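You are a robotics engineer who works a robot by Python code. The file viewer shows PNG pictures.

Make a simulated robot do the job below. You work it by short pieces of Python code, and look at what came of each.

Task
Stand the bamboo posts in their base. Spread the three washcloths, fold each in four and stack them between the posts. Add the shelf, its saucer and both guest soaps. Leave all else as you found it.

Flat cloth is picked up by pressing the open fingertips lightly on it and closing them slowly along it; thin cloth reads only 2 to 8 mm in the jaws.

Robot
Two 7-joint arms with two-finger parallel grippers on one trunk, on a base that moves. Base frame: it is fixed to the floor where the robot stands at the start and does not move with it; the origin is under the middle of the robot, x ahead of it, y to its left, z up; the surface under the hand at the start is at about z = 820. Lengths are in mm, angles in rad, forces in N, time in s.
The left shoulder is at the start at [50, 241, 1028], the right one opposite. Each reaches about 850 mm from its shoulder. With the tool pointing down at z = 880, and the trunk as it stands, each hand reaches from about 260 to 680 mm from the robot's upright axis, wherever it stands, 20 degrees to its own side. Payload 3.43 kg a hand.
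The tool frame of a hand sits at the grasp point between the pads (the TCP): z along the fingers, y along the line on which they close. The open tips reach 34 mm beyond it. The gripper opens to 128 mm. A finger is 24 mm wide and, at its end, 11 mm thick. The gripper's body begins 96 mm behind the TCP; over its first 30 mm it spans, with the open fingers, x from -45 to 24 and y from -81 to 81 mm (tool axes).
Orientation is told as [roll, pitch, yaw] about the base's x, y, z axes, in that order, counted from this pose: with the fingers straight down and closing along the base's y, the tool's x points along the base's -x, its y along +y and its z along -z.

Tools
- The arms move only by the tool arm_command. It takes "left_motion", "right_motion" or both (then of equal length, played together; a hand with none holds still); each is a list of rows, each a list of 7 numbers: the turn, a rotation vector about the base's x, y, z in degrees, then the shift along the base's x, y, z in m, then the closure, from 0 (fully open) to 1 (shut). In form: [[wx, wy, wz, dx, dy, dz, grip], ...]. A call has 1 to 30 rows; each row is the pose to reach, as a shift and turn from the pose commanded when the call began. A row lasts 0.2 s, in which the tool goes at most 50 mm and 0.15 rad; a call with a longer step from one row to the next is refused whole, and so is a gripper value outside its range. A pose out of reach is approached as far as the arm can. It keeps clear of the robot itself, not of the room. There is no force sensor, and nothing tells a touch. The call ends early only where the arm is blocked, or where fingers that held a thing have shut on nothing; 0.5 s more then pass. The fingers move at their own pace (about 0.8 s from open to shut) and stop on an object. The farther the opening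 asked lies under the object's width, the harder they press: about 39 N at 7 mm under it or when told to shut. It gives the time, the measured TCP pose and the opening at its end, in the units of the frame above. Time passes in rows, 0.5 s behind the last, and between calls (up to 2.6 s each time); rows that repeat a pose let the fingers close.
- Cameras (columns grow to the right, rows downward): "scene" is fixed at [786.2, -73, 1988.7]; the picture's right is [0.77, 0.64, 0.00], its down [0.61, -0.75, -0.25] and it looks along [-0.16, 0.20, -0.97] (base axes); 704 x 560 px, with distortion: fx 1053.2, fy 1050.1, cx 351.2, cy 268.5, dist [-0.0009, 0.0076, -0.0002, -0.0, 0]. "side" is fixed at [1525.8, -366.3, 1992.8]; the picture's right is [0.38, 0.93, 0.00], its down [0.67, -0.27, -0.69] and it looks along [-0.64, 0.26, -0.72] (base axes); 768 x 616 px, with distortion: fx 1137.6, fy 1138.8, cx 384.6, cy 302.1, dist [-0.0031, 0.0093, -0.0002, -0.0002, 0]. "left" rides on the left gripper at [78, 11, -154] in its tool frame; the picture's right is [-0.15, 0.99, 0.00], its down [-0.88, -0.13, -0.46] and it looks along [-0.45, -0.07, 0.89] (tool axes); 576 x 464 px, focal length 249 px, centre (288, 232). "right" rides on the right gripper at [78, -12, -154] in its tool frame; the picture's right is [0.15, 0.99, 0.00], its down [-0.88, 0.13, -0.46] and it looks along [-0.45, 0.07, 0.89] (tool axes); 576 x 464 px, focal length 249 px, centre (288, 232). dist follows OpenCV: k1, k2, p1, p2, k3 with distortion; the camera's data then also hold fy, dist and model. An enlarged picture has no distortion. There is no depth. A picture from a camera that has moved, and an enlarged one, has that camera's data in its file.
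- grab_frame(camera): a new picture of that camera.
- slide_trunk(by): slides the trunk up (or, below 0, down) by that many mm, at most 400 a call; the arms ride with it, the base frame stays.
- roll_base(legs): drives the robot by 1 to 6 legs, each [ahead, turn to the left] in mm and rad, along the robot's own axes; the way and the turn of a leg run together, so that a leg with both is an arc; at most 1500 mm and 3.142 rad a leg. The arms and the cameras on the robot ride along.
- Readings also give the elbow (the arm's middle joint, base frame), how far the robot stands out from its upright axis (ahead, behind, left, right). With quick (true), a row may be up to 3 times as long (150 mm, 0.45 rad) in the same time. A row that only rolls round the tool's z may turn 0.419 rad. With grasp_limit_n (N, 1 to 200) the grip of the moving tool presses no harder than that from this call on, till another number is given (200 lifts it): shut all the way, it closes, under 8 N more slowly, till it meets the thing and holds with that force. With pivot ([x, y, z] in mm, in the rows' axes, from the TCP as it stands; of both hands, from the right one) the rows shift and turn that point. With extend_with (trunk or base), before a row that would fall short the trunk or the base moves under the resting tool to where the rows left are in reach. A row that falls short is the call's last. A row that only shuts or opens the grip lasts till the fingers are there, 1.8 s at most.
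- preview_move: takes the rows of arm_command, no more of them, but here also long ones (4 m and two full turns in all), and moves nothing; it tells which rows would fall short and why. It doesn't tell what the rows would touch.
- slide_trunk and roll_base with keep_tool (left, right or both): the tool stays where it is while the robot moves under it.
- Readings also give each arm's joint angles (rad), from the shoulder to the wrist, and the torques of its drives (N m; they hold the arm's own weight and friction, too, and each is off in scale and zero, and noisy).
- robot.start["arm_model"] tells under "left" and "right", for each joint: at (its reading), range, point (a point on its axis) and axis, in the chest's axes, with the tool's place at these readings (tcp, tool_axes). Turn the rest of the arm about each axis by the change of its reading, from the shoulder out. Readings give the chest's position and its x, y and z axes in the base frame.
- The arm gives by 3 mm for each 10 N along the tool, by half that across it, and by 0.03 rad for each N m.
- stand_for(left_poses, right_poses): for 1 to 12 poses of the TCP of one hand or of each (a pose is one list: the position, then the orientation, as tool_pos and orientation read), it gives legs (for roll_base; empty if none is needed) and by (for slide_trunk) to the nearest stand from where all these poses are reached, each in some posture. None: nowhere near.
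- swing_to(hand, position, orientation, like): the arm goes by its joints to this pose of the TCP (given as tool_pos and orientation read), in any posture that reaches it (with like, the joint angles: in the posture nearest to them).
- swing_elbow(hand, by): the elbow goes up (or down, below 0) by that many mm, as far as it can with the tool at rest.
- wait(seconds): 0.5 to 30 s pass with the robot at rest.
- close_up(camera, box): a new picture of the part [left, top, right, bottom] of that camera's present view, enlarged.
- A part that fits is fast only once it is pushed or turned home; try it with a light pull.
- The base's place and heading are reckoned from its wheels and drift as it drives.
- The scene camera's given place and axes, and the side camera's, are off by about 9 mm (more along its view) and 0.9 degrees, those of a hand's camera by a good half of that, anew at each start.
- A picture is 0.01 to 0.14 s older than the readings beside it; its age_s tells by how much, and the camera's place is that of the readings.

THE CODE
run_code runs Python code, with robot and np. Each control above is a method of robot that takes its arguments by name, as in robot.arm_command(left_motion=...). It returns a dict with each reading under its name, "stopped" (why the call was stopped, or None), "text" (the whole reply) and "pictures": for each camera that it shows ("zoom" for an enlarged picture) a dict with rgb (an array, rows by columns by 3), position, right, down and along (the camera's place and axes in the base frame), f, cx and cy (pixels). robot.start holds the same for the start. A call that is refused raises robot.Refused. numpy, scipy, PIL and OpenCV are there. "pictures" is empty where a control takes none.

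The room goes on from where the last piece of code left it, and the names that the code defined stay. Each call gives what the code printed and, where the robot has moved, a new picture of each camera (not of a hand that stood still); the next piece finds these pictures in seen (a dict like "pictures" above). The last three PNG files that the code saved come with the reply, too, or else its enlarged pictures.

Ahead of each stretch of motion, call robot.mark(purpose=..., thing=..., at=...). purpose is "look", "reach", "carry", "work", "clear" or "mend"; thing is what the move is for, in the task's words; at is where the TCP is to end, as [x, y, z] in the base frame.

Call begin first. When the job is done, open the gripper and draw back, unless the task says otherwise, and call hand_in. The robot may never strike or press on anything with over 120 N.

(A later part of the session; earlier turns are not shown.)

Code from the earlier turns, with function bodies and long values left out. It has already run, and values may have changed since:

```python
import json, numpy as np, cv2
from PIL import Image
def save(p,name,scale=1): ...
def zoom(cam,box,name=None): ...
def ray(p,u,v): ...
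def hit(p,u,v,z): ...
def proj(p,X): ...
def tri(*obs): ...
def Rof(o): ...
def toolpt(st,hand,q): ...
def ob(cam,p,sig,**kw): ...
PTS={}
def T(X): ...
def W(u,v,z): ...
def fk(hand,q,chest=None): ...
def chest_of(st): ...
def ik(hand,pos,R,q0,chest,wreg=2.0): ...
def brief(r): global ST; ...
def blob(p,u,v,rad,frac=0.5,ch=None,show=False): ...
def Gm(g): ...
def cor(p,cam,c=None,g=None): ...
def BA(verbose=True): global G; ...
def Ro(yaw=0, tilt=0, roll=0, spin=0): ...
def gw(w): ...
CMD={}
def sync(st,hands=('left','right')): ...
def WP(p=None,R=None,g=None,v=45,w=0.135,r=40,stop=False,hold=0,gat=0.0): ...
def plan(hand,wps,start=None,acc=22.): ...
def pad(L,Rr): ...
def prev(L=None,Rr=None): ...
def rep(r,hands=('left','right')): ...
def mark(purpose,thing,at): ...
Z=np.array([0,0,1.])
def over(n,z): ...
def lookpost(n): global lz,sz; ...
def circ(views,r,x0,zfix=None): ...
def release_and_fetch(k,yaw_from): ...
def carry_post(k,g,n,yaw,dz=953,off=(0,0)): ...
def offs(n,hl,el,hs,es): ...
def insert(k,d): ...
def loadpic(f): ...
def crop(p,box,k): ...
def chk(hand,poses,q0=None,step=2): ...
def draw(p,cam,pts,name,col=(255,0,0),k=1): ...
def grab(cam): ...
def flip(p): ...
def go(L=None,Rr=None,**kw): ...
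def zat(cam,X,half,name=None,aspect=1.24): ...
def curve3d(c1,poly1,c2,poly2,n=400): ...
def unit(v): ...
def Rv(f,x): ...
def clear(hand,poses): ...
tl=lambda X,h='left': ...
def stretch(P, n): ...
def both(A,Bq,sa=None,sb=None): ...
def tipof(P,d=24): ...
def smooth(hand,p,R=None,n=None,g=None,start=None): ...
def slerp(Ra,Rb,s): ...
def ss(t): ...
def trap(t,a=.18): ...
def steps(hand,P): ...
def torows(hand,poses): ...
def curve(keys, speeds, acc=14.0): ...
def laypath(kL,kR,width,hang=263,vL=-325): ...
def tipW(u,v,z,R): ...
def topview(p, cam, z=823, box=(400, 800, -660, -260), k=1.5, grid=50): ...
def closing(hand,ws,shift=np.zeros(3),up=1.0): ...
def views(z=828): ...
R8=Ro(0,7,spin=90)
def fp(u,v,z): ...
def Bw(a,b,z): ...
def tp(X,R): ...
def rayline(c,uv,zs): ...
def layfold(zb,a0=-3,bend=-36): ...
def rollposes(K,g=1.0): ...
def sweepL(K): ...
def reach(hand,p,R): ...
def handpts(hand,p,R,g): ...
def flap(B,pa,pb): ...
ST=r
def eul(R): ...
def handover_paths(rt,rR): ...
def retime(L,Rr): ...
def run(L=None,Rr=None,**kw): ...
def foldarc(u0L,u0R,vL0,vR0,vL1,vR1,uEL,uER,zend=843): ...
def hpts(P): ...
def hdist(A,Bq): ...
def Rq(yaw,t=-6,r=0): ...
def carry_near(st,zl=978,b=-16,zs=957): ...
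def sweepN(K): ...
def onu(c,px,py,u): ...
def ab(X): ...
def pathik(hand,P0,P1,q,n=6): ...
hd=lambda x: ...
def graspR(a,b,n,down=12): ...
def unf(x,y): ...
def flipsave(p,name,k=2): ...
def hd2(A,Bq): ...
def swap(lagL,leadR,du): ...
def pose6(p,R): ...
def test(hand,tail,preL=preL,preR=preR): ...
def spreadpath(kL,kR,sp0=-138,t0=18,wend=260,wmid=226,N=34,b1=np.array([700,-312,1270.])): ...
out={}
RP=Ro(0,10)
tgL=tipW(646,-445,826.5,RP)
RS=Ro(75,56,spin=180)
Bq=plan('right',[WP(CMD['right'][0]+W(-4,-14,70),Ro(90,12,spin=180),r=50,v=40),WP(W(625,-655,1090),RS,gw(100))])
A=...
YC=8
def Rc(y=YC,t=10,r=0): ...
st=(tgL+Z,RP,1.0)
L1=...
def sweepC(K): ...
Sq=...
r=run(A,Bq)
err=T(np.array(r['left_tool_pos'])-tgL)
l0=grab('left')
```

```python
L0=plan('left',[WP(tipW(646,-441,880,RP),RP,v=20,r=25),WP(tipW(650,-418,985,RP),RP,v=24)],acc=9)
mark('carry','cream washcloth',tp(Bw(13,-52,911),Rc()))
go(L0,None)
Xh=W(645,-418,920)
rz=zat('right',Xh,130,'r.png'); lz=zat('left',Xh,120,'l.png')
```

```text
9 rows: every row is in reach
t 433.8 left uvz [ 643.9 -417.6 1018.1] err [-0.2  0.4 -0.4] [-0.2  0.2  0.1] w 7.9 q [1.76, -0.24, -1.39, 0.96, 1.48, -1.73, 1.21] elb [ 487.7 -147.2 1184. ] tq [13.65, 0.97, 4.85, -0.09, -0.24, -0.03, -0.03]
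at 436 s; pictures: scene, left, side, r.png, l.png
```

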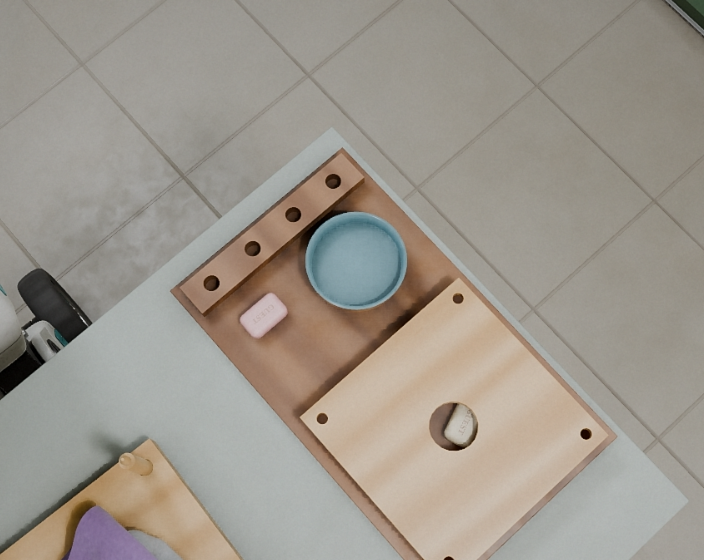

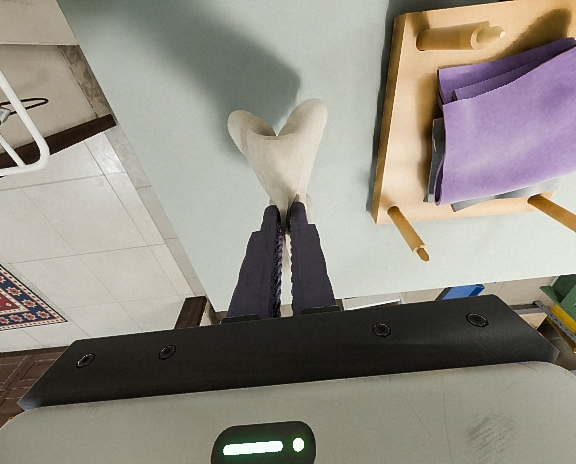

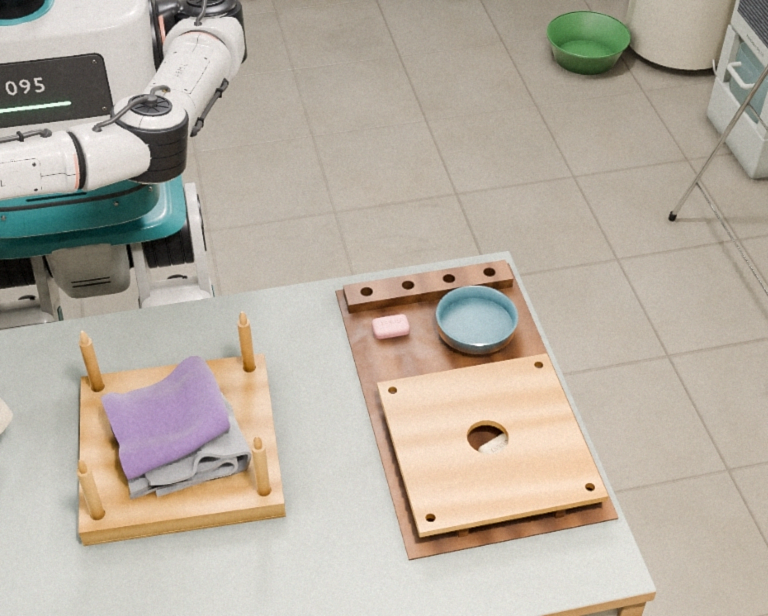

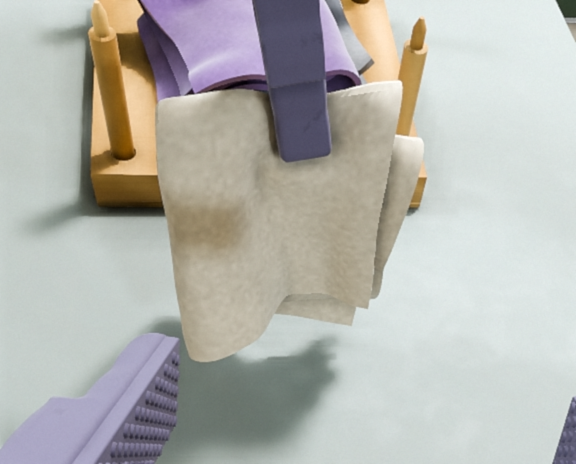

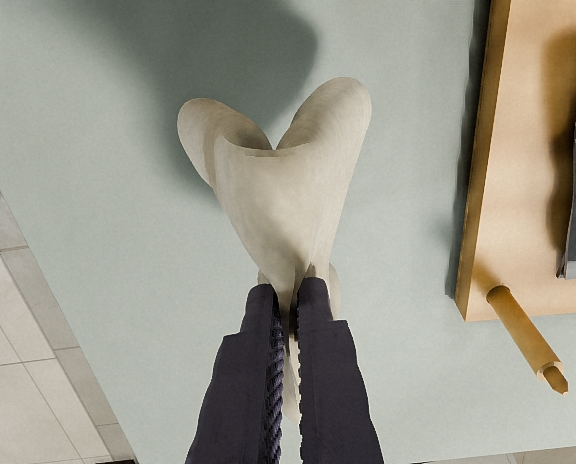

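```python
L1=plan('left',[WP(tp(Bw(13,-165,1054),RP),Rc(2),v=28,r=60),WP(tp(Bw(13,122,1057),Rc()),Rc(),v=32,r=50),WP(tp(Bw(13,145,992),Rc()),Rc(),v=18)],acc=7)
r=go(L1,None)
Xh=Bw(0,145,930); sz0=zat('side',Xh,120,'s0.png')
assert r['left_gripper_width']>6.8
go(Sq,None)
Xh=Bw(0,0,900)
sz=zat('side',Xh,130,'s.png'); rz=zat('right',Xh,120,'r.png'); l0=grab('left')
```

```text
19 rows: every row is in reach
t 440.2 left uvz [ 667.9  -29.8 1024.5] err [ 0.1 -0.2 -1. ] [-0.  -0.1  0.1] w 7.9 q [1.84, 0.85, -1.53, 1.63, 1.62, -1.7, 0.94] elb [ 414.  165. 1186.] tq [11.67, -2.11, 6.07, -0.92, -0.25, -0.02, 0.08]
17 rows: every row is in reach
t 445.6 left uvz [ 658.8 -226.2  944.1] err [-0.1  0.2 -0.4] [-0.1  0.2 -0.1] w 7.8 q [1.71, 0.38, -1.6, 1.57, 1.53, -1.56, 1.34] elb [ 492.8   41.  1166. ] tq [12.5, -0.04, 5.81, -0.14, -0.26, 0.04, 0.13]
at 446 s; pictures: scene, left, side, s0.png, s.png, r.png
```

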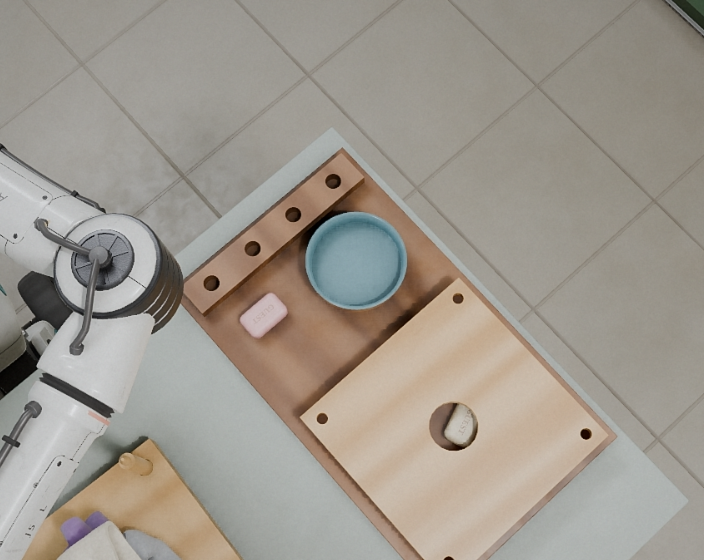

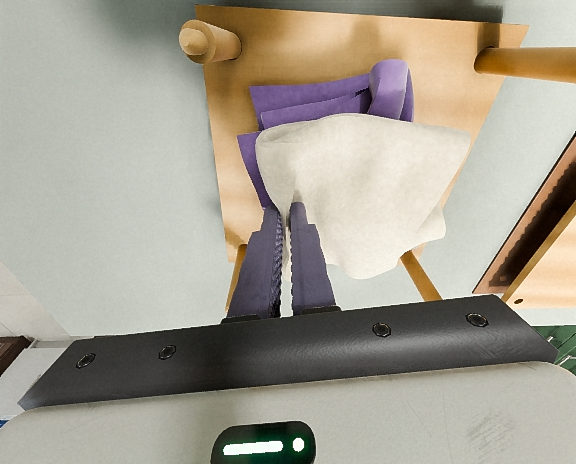

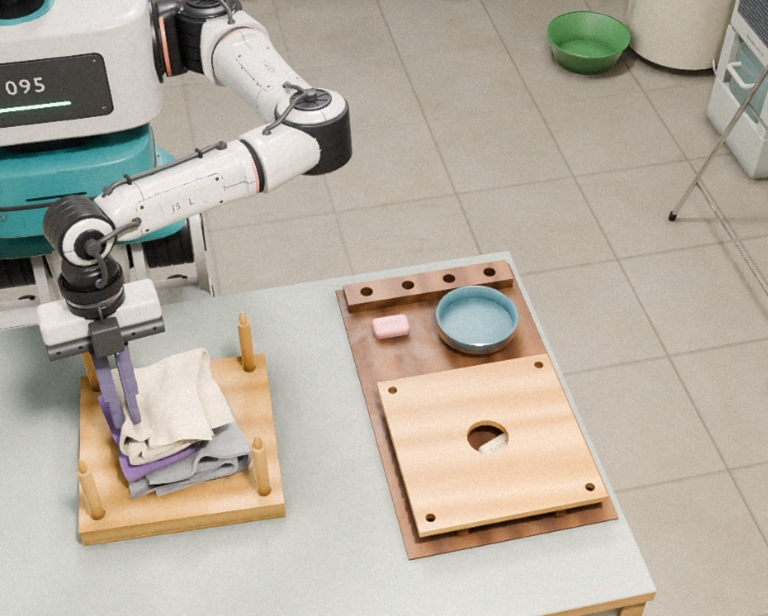

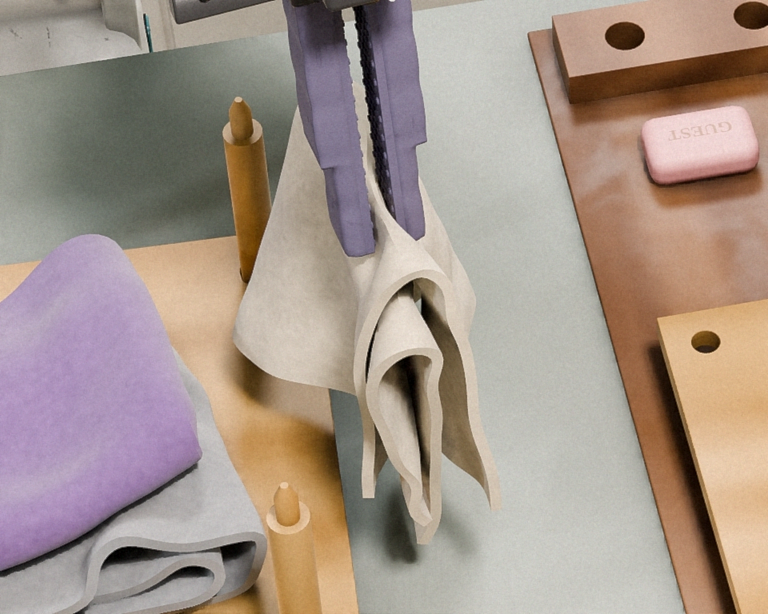

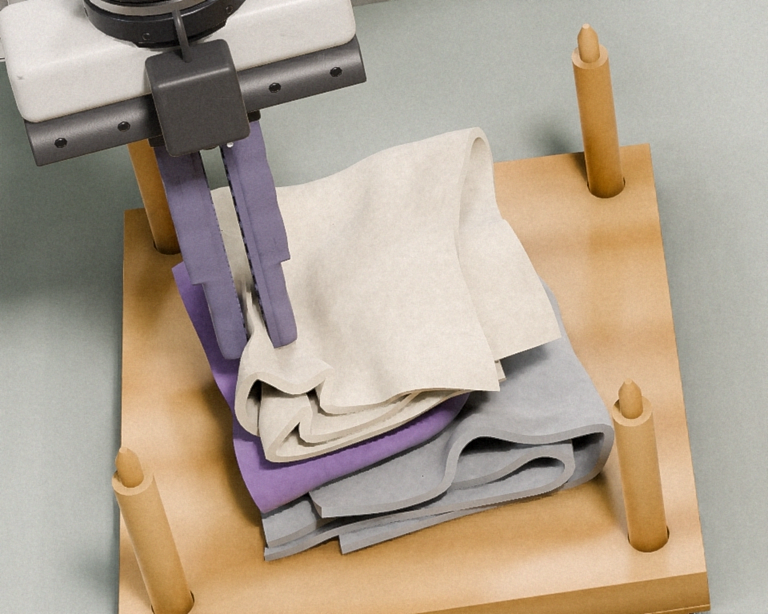

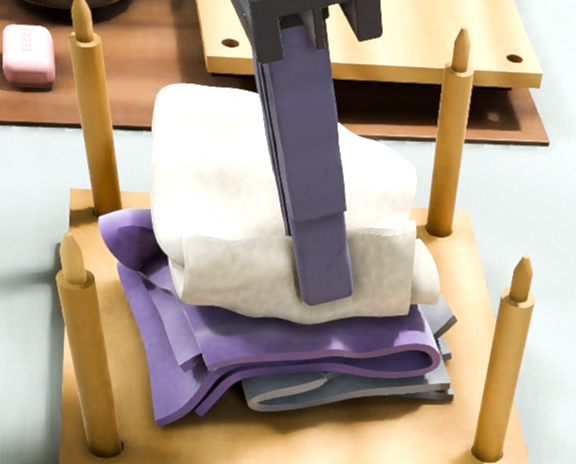

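```python
lz=zoom('left',[230,30,480,230],'l.png'); sz=zat('side',Bw(35,25,895),60,'s.png'); cz=zoom('scene',[20,440,200,560],'c.png')
```

```text
at 446 s; pictures: l.png, s.png, c.png
```

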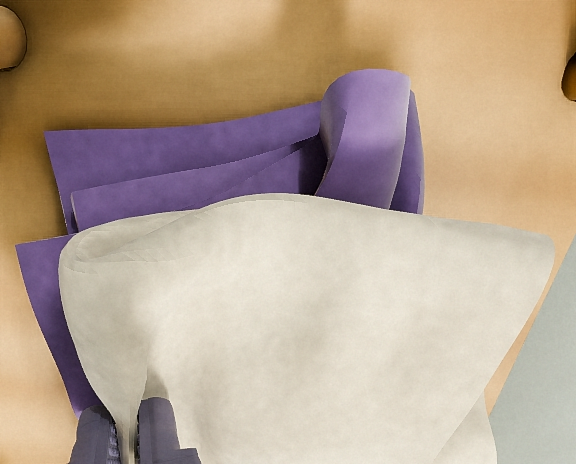

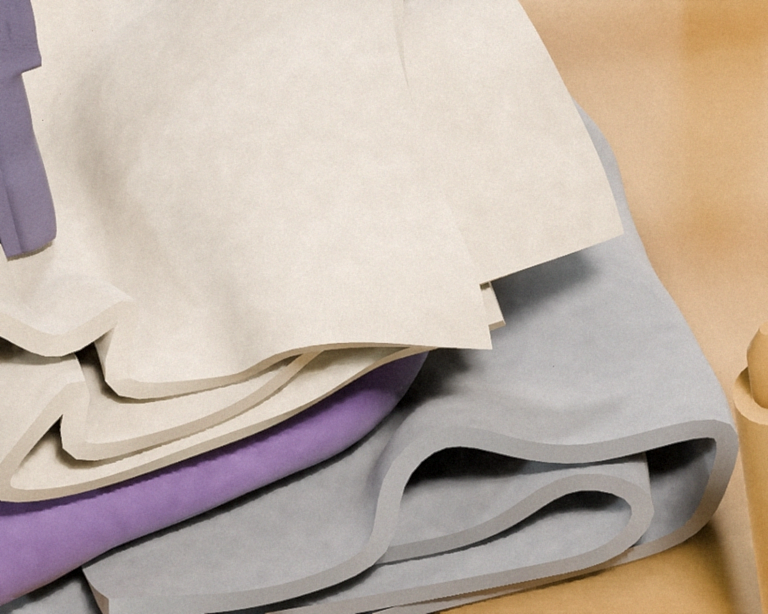

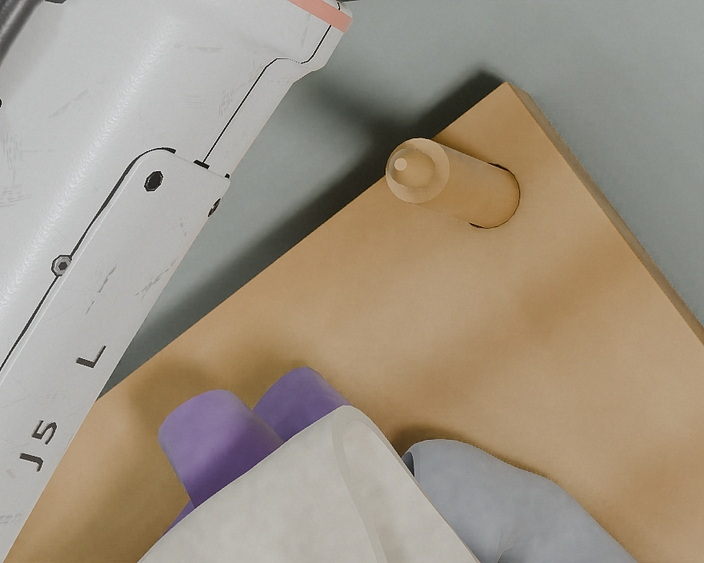

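```python
cl,cc,cs=cor(lz,'left'),cor(cz,'scene'),cor(sz,'side')
X,e=tri((cl,368,72),(cc,195,397)); print('top tube',ab(X),e)
X,e=tri((cl,412,95),(cc,298,369)); print('bottom tube',ab(X),e)
X,e=tri((cl,552,240),(cc,348,408)); print('cream near-left',ab(X),e)
print('purple far-left',ab(hit(cs,425,365,893)),ab(hit(cs,425,365,903)))
print('cream corners',ab(hit(cs,620,233,900)),ab(hit(cs,491,348,912)),ab(hit(cs,505,325,902)))
L0_=cor(l0,'left'); S0=cor(grab('side'),'side')
X,e=tri((cs,620,233),(L0_,445,236)); print('layer3 corner',ab(X),e)
X,e=tri((cs,491,348),(L0_,400,262)); print('layer4 corner',ab(X),e)
print(ST['left_gripper_width'])
```

```text
top tube [-95.  12. 884.] [1.8, 1.8]
bottom tube [-89.  34. 866.] [0.7, 0.7]
cream near-left [-62.  50. 932.] [0.0, 0.0]
purple far-left [ 48.  31. 893.] [ 56.  32. 903.]
cream corners [ 28.  71. 900.] [ 61.  45. 912.] [ 48.  48. 902.]
layer3 corner [ 30.  78. 910.] [7.6, 7.6]
layer4 corner [ 58.  50. 912.] [4.7, 4.7]
7.8
at 446 s; pictures: none, as the robot has not moved
```

```python
p0,R_,_=CMD['left']
Oq=[(p0,R_,gw(30)),(p0,R_,gw(56))]+plan('left',[WP(tp(Bw(13,-66,930),R_),R_,gw(56),v=10,r=10),WP(tp(Bw(10,-60,1000),R_),Rc(4,10),gw(56),v=25)],start=(p0,R_,gw(56)))
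clear('left',Oq)
mark('clear','cream washcloth',Oq[-1][0])
go(Oq,None)
Xh=Bw(0,0,900)
sz=zat('side',Xh,120,'s.png'); rz=zat('right',Xh,110,'r.png'); lz=zat('left',Bw(-20,0,900),130,'l.png')
```

```text
left post clearance 58 lowest body z 1035
8 rows: every row is in reach
t 448.5 left uvz [ 655.9 -234.5 1033.2] err [ 0.3 -0.2 -0.3] [-0.2  0.2  0.1] w 55.8 q [1.85, 0.34, -1.51, 1.48, 1.66, -1.69, 1.24] elb [ 487.6   29.  1209. ] tq [13.32, -0.37, 5.73, -1.07, -0.28, -0.1, 0.05]
at 448 s; pictures: scene, left, side, s.png, r.png, l.png
```

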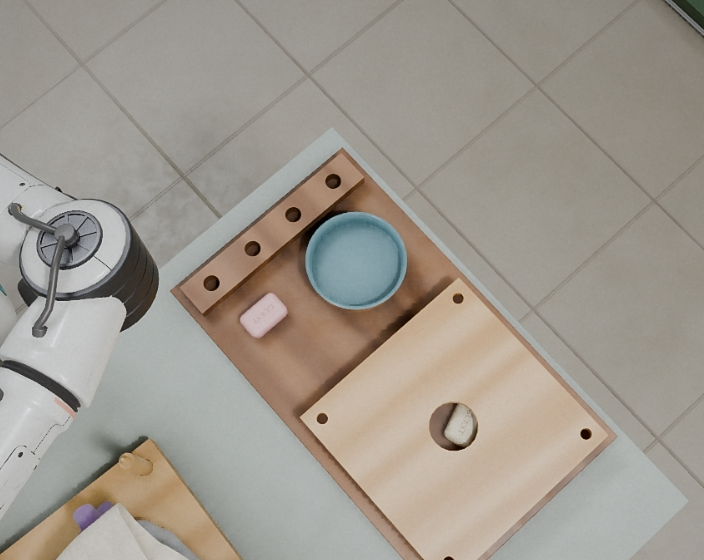

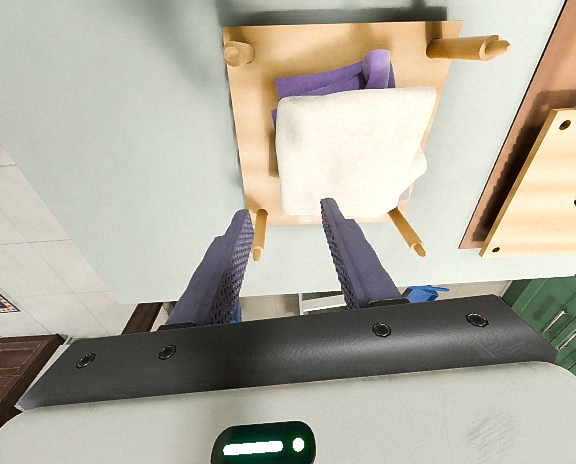

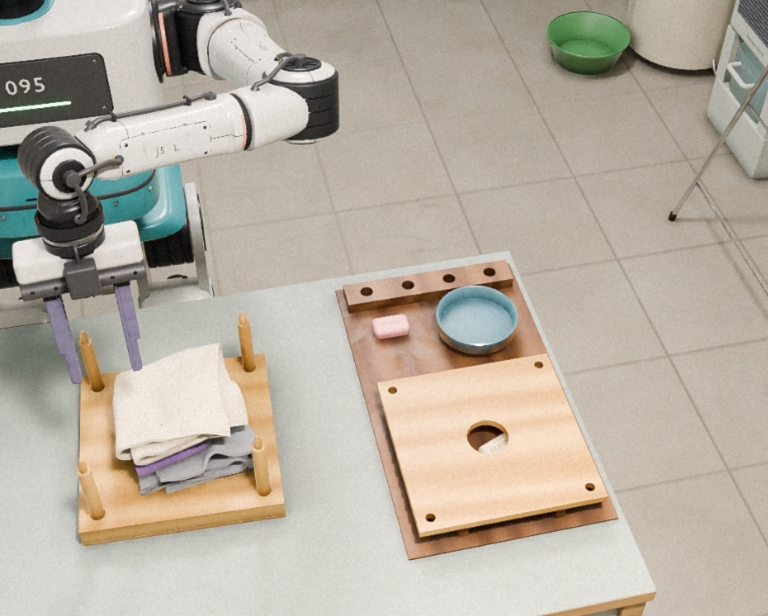

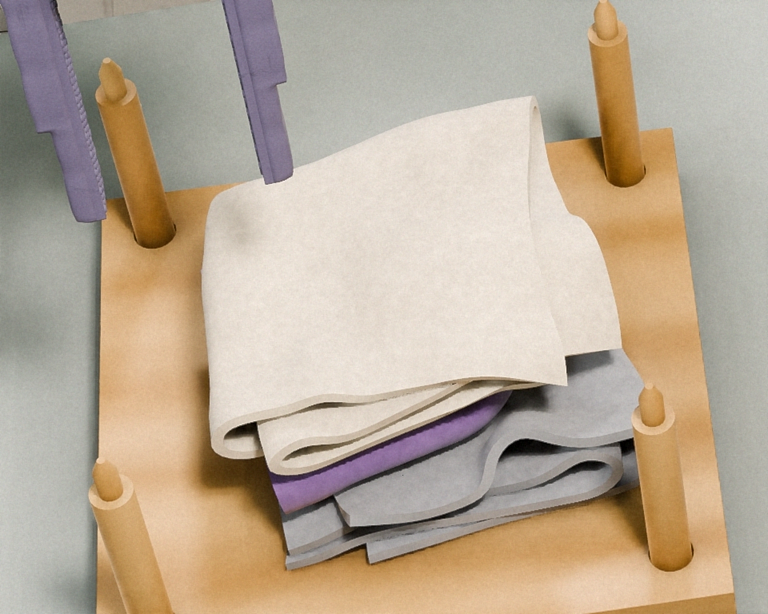

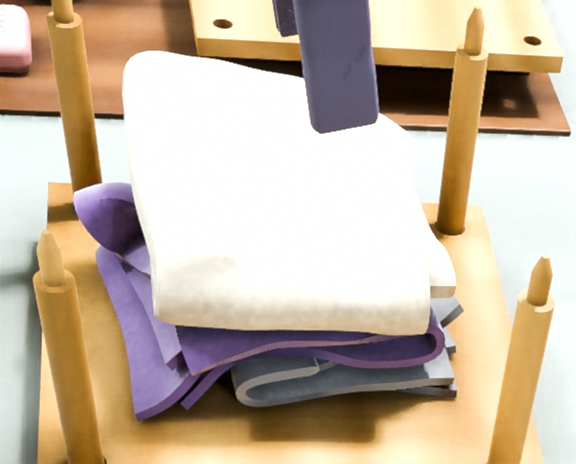

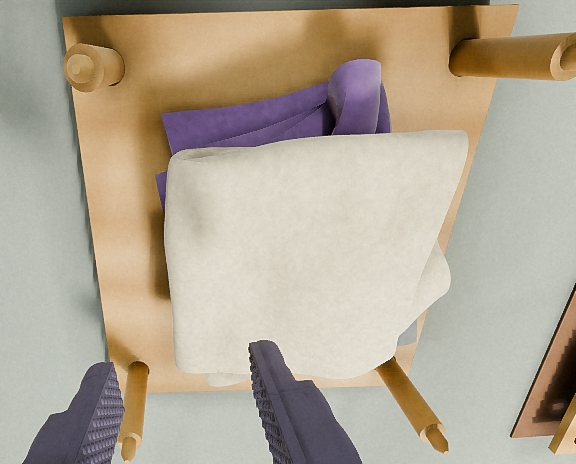

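```python
cs,cl,cr_=cor(sz,'side'),cor(lz,'left'),cor(rz,'right')
def t3(nm,*obs):
    X,e=tri(*obs); print(nm,ab(X),e); return X
t3('cream near-left top',(cs,533,98),(cl,464,133),(cr_,132,54))
t3('cream near-right',(cs,210,203),(cl,175,158),(cr_,158,295))
t3('cream far-right',(cs,213,450),(cr_,428,325))
t3('cream l4 corner',(cs,566,385),(cl,394,357))
t3('cream l3 corner',(cs,620,348),(cl,451,283))
t3('purple top tube',(cl,355,61),(cr_,80,197))
t3('purple l2 corner',(cl,163,114),(cr_,138,414))
t3('purple l4 corner',(cl,157,175),(cr_,189,370))
t3('purple far-right',(cs,285,510),(cr_,442,345))
t3('grey far-right',(cs,286,568),(cr_,455,395))
print('purple far-left',ab(hit(cs,508,398,895)),' grey far-left',ab(hit(cs,640,385,885)),'grey near-right',ab(hit(cr_,238,385,860)))
```

```text
cream near-left top [-68.  65. 937.] [1.5, 3.2, 2.8]
cream near-right [-60. -64. 908.] [2.2, 1.5, 1.0]
cream far-right [ 59. -67. 901.] [0.1, 0.1]
cream l4 corner [ 57.  69. 911.] [2.8, 2.8]
cream l3 corner [ 20.  97. 889.] [10.0, 10.0]
purple top tube [-96.  23. 898.] [0.8, 0.8]
purple l2 corner [-75. -69. 853.] [0.0, 0.0]
purple l4 corner [-49. -73. 880.] [0.8, 0.8]
purple far-right [ 71. -44. 876.] [0.5, 0.5]
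grey far-right [ 81. -48. 851.] [0.4, 0.4]
purple far-left [ 48.  44. 895.]  grey far-left [ 43.  94. 885.] grey near-right [-28. -56. 860.]
at 448 s; pictures: none, as the robot has not moved
```

```python
PEG0={'b1':Bw(-98.2,98.2,956),'b2':Bw(-98.2,-98.2,956),'b3':Bw(98.2,98.2,956),'b4':Bw(98.2,-98.2,956)}
def mosaic(items,name,cols=4,sz_=(288,232)):
    ims=[]
    for p,cam,X in items:
        im=Image.fromarray(p['rgb'].astype(np.uint8)); W_,H_=im.size; q=proj(cor(p,cam),X)
        a=np.array(im.resize((384,309),Image.BICUBIC)); cv2.drawMarker(a,(int(q[0]*384/W_),int(q[1]*309/H_)),(255,0,0),cv2.MARKER_CROSS,9,1); ims.append(a)
    while len(ims)%cols: ims.append(np.zeros_like(ims[0]))
    Image.fromarray(np.vstack([np.hstack(ims[i:i+cols]) for i in range(0,len(ims),cols)])).save(name)
PZ={}
for cam,half in (('side',20),('left',14),('right',22)):
    for k,X in PEG0.items(): PZ[cam,k]=zat(cam,X-Z*6,half)
mosaic([(PZ[c,k],c,PEG0[k]) for c in ('side','left','right') for k in PEG0],'m.png')
print({k:T(v) for k,v in PTS.items()})
```

```text
{'Lmb': array([335.7, 196.1, 944.9]), 'Lmf': array([358.6, 199.3, 943.7]), 'Lpb': array([313.6, 323.1, 944. ]), 'Lpf': array([336.4, 327.2, 943.5]), 'Rmb': array([ 428.1, -112.5,  962.8]), 'Rmf': array([ 451.5, -108.4,  962.9]), 'Rpb': array([406.8,  15. , 962.4]), 'Rpf': array([428.5,  19.2, 962.9]), 'b1': array([560.9, -70.8, 849. ]), 'b2': array([ 551.8, -266.5,  849.1]), 'bc1': array([540.2, -48. , 848.8]), 'bc2': array([ 529.3, -287. ,  848.8]), 'rc1': array([430.4,  80.2, 841.1]), 'rc2': array([470.4,  80.7, 841.4]), 'rc3': array([469.6, 319.4, 840.6]), 'rc4': array([429.8, 319.5, 840.5]), 'rh1': array([450.4, 110.2, 840.7]), 'rh2': array([450.3, 170.1, 840.7]), 'rh3': array([449.8, 230.1, 840.7]), 'rh4': array([449.6, 290. ,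 840.3]), 'sc1': array([631.2,  85.7, 860.4]), 'sc2': array([629.8, 315.4, 858. ]), 'sc3': array([859.2, 316.2, 858.5]), 'sh1': array([647. , 102.7, 858.8]), 'sh2': array([646.6, 298.6, 859.1]), 'sh3': array([842.3, 299.4, 859.1]), 'tab1': array([390.4, 338.7, 817.4]), 'tab2': array([969. , 339.2, 812.5]), 'tip1': array([450.2, 110.2, 954.2]), 'tip2': array([449.9, 170.2, 954.1]), 'tip3': array([449.8, 230.3, 954.4]), 'tip4': array([449. , 290.3, 953.5]), 'tray1': array([420.3,  70.5, 821.6]), 'tray2': array([419.6, 329.8, 821.5]), 'tray3': array([869.3, 330.8, 822.2]), 'L2mf': array([ 546.3, -152.8, 1044.3]), 'L2pf': array([ 549. ,  -23.5, 1044.5]), 'b3': array([756.5, -79.6, 849. ]), 'b4': array([ 747.4, -275.2,  849. ]), 'bc4': array([ 768.4, -298.1,  848.9])}
at 448 s; pictures: m.png
```

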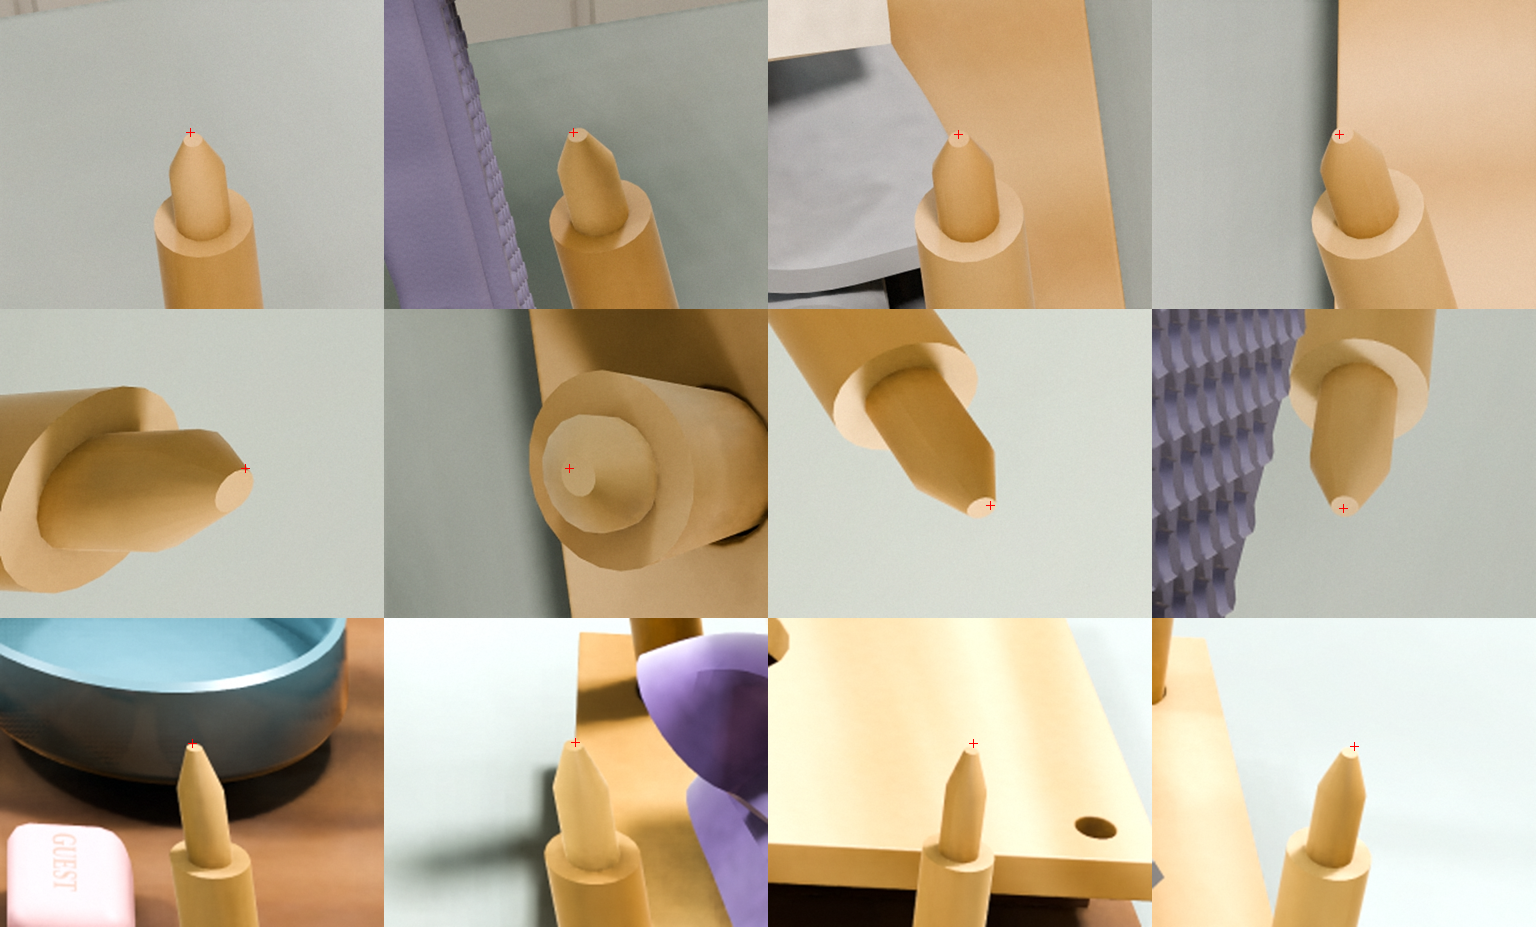

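```python
obs={'side':[(192,139),(578,135),(959,138),(1343,135)],'left':[(235,491),(578,475),(981,508),(1344,506)],'right':[(193,748),(574,744),(971,750),(1350,754)]}
PEG={}
for i,k in enumerate(PEG0):
    ob=[]
    for r_,c in enumerate(('side','left','right')):
        p=PZ[c,k]; H_,W_=p['rgb'].shape[:2]; x,y=obs[c][i]; ob.append((cor(p,c),(x-384*i+.5)*W_/384,(y-309*r_+.5)*H_/309))
    PEG[k],e=tri(*ob); print(k,T(PEG[k]),e,np.round(T(PEG[k]-PEG0[k]),1))
PC=np.mean(list(PEG.values()),0); d=(PEG['b3']+PEG['b4']-PEG['b1']-PEG['b2']); d2=(PEG['b1']+PEG['b3']-PEG['b2']-PEG['b4'])
YP=(np.degrees(np.arctan2(T(d)[1],T(d)[0]))+np.degrees(np.arctan2(-T(d2)[0],T(d2)[1])))/2; print(T(PC),YP)
SH0={'sh1':PTS['sh1'],'sh2':PTS['sh2'],'sh3':PTS['sh3'],'sh4':PTS['sh1']+PTS['sh3']-PTS['sh2']}
HZ={}
for cam,half in (('side',18),('scene',16)):
    for k,X in SH0.items(): HZ[cam,k]=zat(cam,X,half)
mosaic([(HZ[c,k],c,SH0[k]) for c in ('side','scene') for k in SH0],'m.png')
SC=(PTS['sh1']+PTS['sh3'])/2; print(T(SC))
cz=zat('scene',SC,45,'c.png')
```

```text
b1 [561.3 -70.4 955.3] [0.0, 0.8, 0.8] [ 0.9  0.1 -0.7]
b2 [ 551.8 -266.1  955.3] [0.1, 0.4, 0.4] [ 0.2  0.6 -0.7]
b3 [756.9 -79.6 955.3] [0.3, 0.7, 0.6] [ 0.2 -0.3 -0.7]
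b4 [ 747.6 -275.4  955.1] [0.3, 0.6, 0.6] [-0.3  0.1 -0.9]
[ 654.4 -172.9  955.2] -2.7302624956083013
[744.6 201.1 859. ]
at 448 s; pictures: m.png, c.png
```

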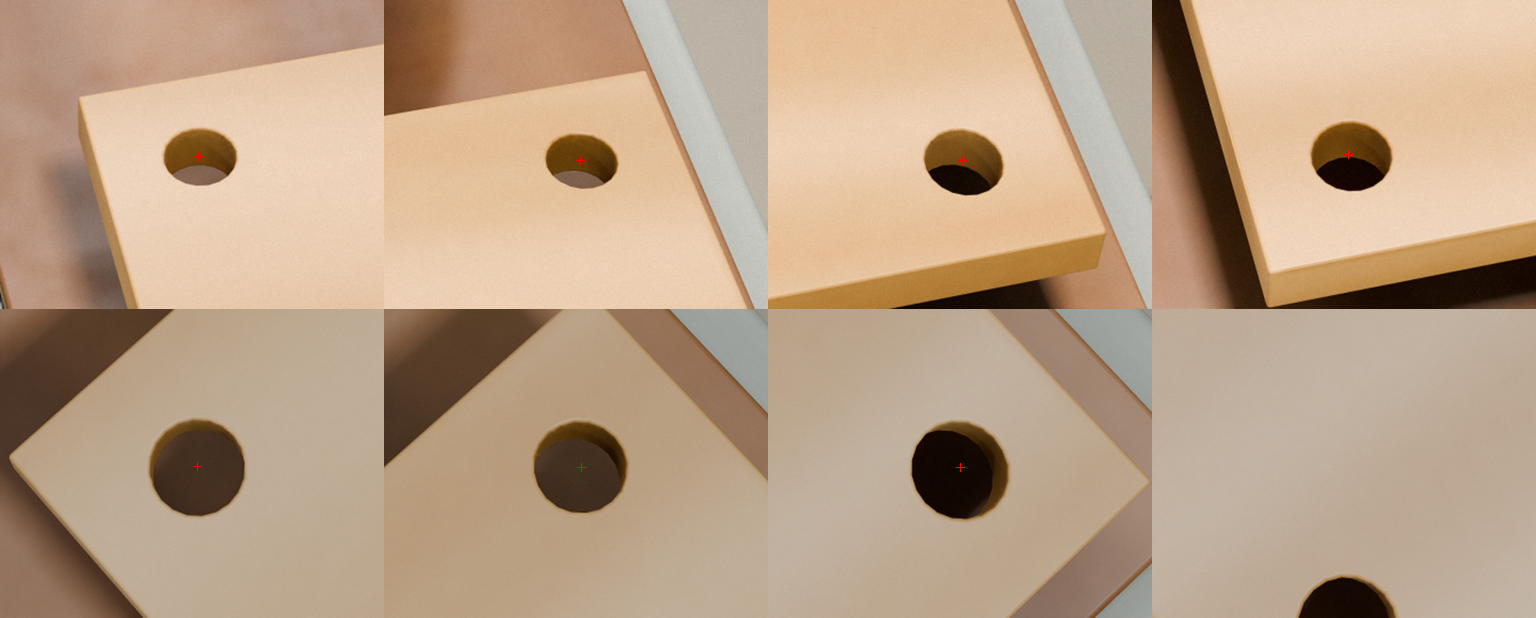

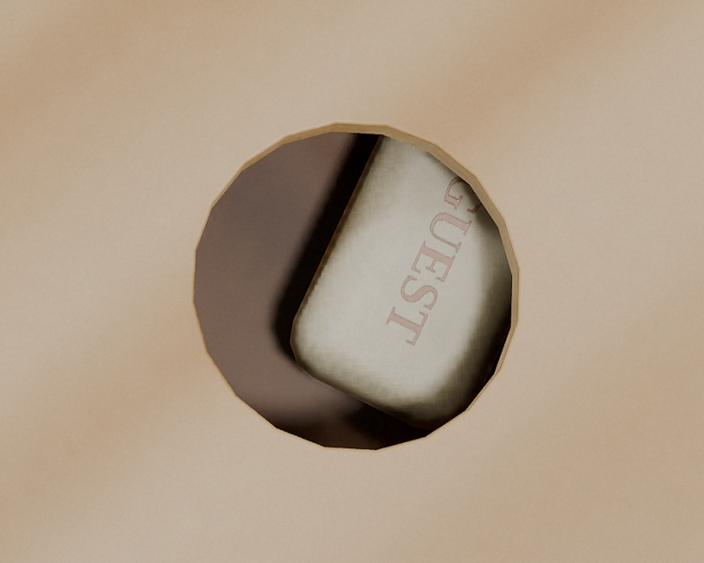

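```python
RSh=Ro(-90+0.17,0); tg=tipW(675.8,200.9,847.5,RSh)
A=plan('left',[WP(W(665,-40,1035),Ro(-38,6),gw(108),r=80,v=45),WP(tg+Z*60,RSh,r=45,v=40),WP(tg,RSh,v=14)])
chk('left',A); clear('left',A); print(len(A),[int(T(p)[2]) for p,_,_ in A])
mark('reach','shelf',tg)
go(A,None)
lz=zat('left',W(690,201,859),110,'l.png'); sz=zat('side',W(690,201,865),80,'s.png')
```

```text
left ik worst 0.0 q [1.55, 1.05, -1.57, 1.11, 1.57, -1.55, -1.49] elbow [ 375.2  205.1 1122.8]
left post clearance 57 lowest body z 978
18 [1033, 1033, 1034, 1034, 1033, 1029, 1022, 1012, 999, 986, 972, 959, 943, 932, 919, 906, 892, 881]
18 rows: every row is in reach
t 452.4 left uvz [675.7 201.4 880. ] err [-0.1  0.5 -1.5] [-0.1  0.2  0.2] w 107.8 q [1.53, 1.04, -1.54, 1.1, 1.56, -1.56, -1.49] elb [ 376.2  204.5 1120. ] tq [11.66, 0.51, 5.45, 0.75, -0.09, -0.07, 0.05]
at 452 s; pictures: scene, left, side, l.png, s.png
```

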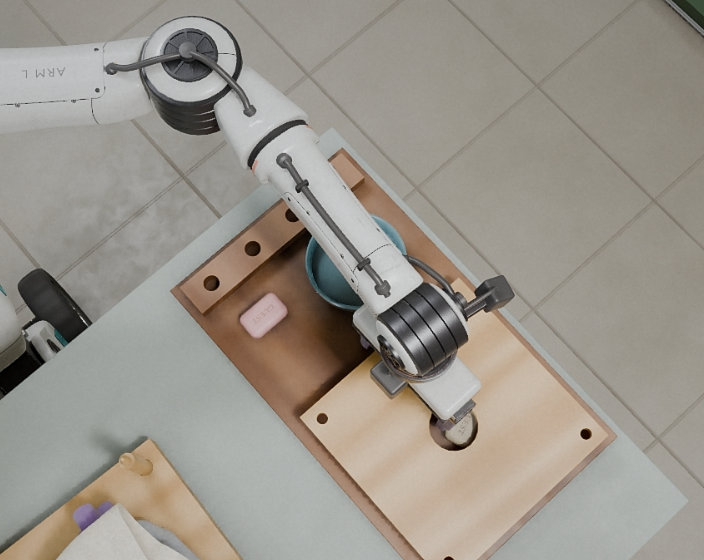

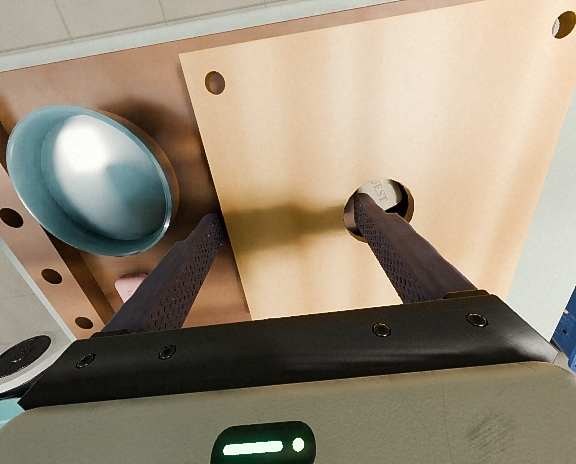

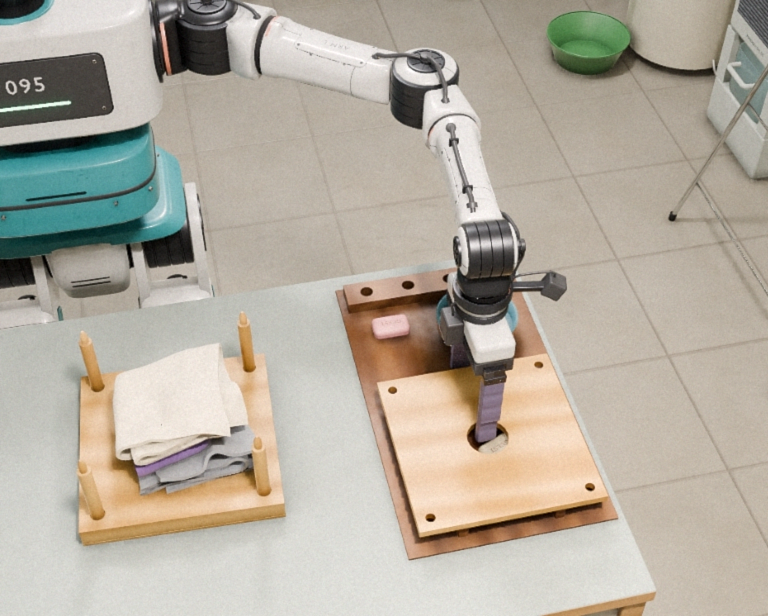

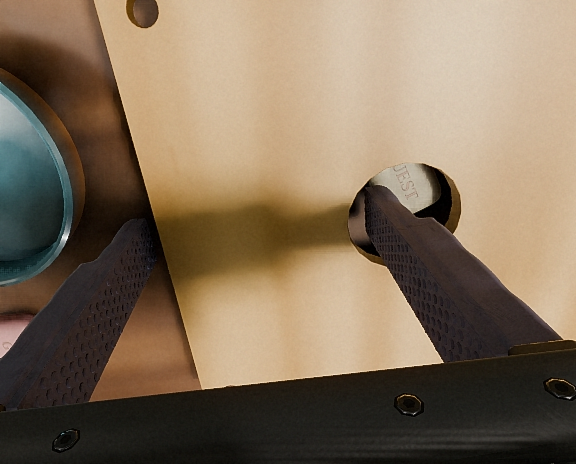

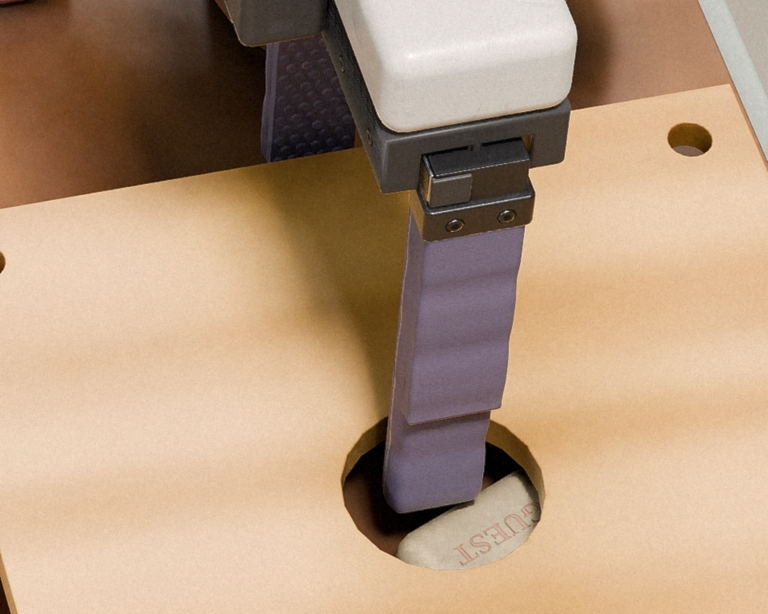

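```python
r=run([(tg,RSh,gw(94)),(tg,RSh,1.0)],None,grasp_limit_n=35)
assert 86<r['left_gripper_width']<95
RSp=Ro(-90+YP,0); kS=RSh.T@(SC-tg); kS[2]=RSh[:,2]@(W(0,0,851.2)-W(0,0,880.7))*1.0; print(kS)
def shelfTCP(zu,R=RSp,c=None): 
    c=PC if c is None else c; return np.array([c[0],c[1],zu])-R@kS
hv=shelfTCP(968)
A=plan('left',[WP(tg+Z*60,RSh,v=16,r=40),WP(W(655,130,1022),Ro(-90.5,0),v=30,r=70),WP(hv+Z*22+W(8,40,0),RSp,v=36,r=35),WP(hv,RSp,v=14)],acc=10)
print(T(hv),len(A),[ (int(T(p)[1]),int(T(p)[2])) for p,_,_ in A])
mark('carry','shelf',shelfTCP(938))
go(A,None)
l0=grab('left')
```

```text
t 453.6 left uvz [675.7 201.4 880.8] err [-0.1  0.5 -0.7] [-0.1  0.2  0.2] w 88.6 q [1.53, 1.04, -1.54, 1.1, 1.56, -1.56, -1.49] elb [ 376.2  204.5 1121. ] tq [11.55, 0.38, 5.4, 0.65, -0.06, -0.12, 0.01]
[-0.  68.8 29.5]
[ 585.6 -169.6  997.5] 20 [(200, 892), (200, 907), (198, 922), (194, 937), (186, 955), (169, 976), (149, 997), (125, 1011), (94, 1020), (60, 1021), (26, 1021), (-7, 1020), (-41, 1020), (-75, 1020), (-104, 1019), (-124, 1016), (-137, 1012), (-150, 1007), (-162, 1001), (-169, 997)]
20 rows: every row is in reach
t 458.1 left uvz [ 585.7 -168.9  996.4] err [ 0.   0.7 -1.1] [-0.1  0.2  0.2] w 88.6 q [1.75, 0.59, -1.47, 1.76, 1.76, -1.74, -0.4] elb [ 464.8  101.3 1178. ] tq [13.2, -0.27, 7.18, -0.46, -0.25, 0.1, 0.06]
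at 458 s; pictures: scene, left, side
```

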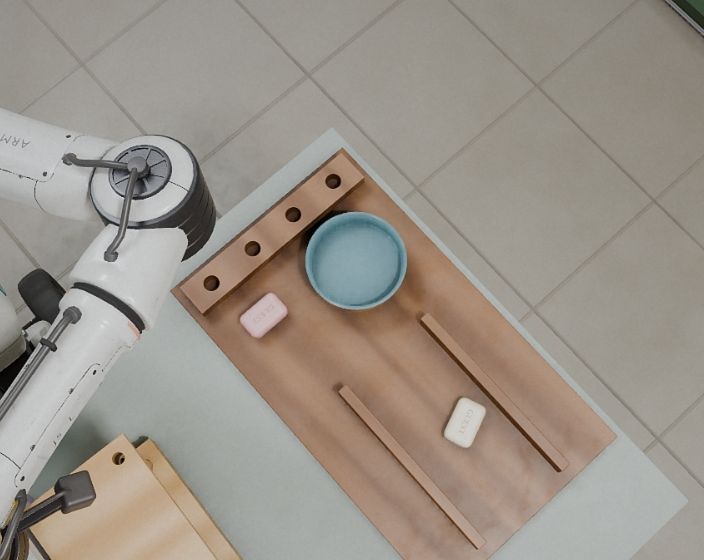

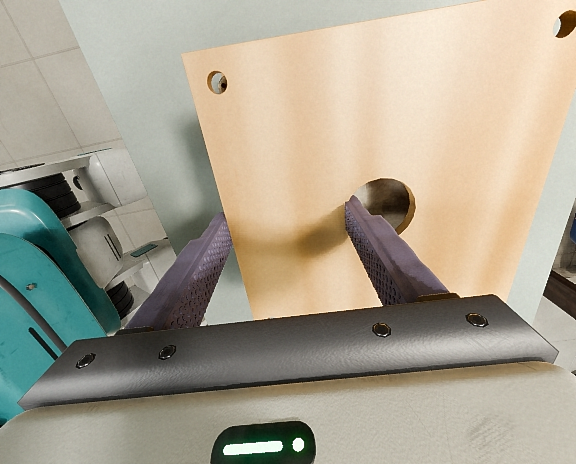

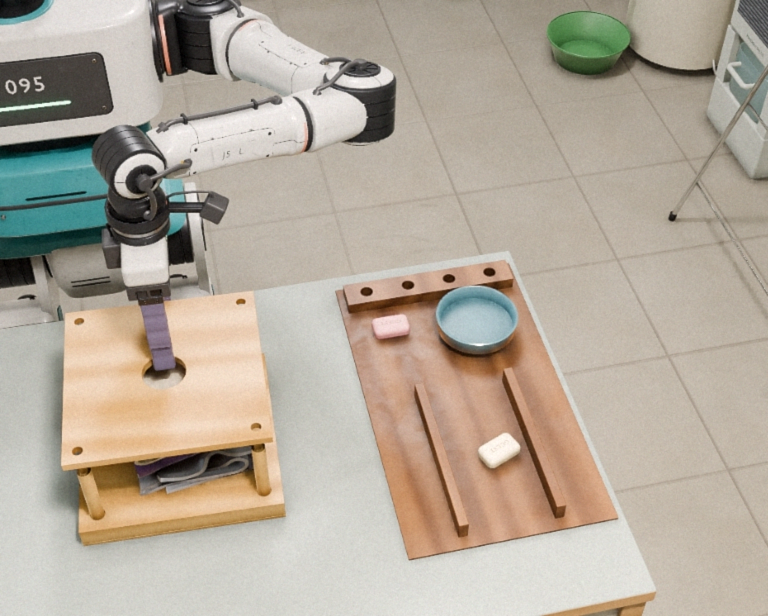

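```python
H0={k:np.array([*PEG[k][:2],975.]) for k in PEG}
HZ={}
for cam,half in (('side',20),('right',22)):
    for k,X in H0.items(): HZ[cam,k]=zat(cam,X,half)
items=[(HZ[c,k],c,H0[k]) for c in ('side','right') for k in H0]
for cam,k in (('left','b1'),('left','b3'),('scene','b1')):
    HZ[cam,k]=zat(cam,H0[k],16); items.append((HZ[cam,k],cam,H0[k]))
mosaic(items,'m.png')
```

```text
at 458 s; pictures: m.png
```

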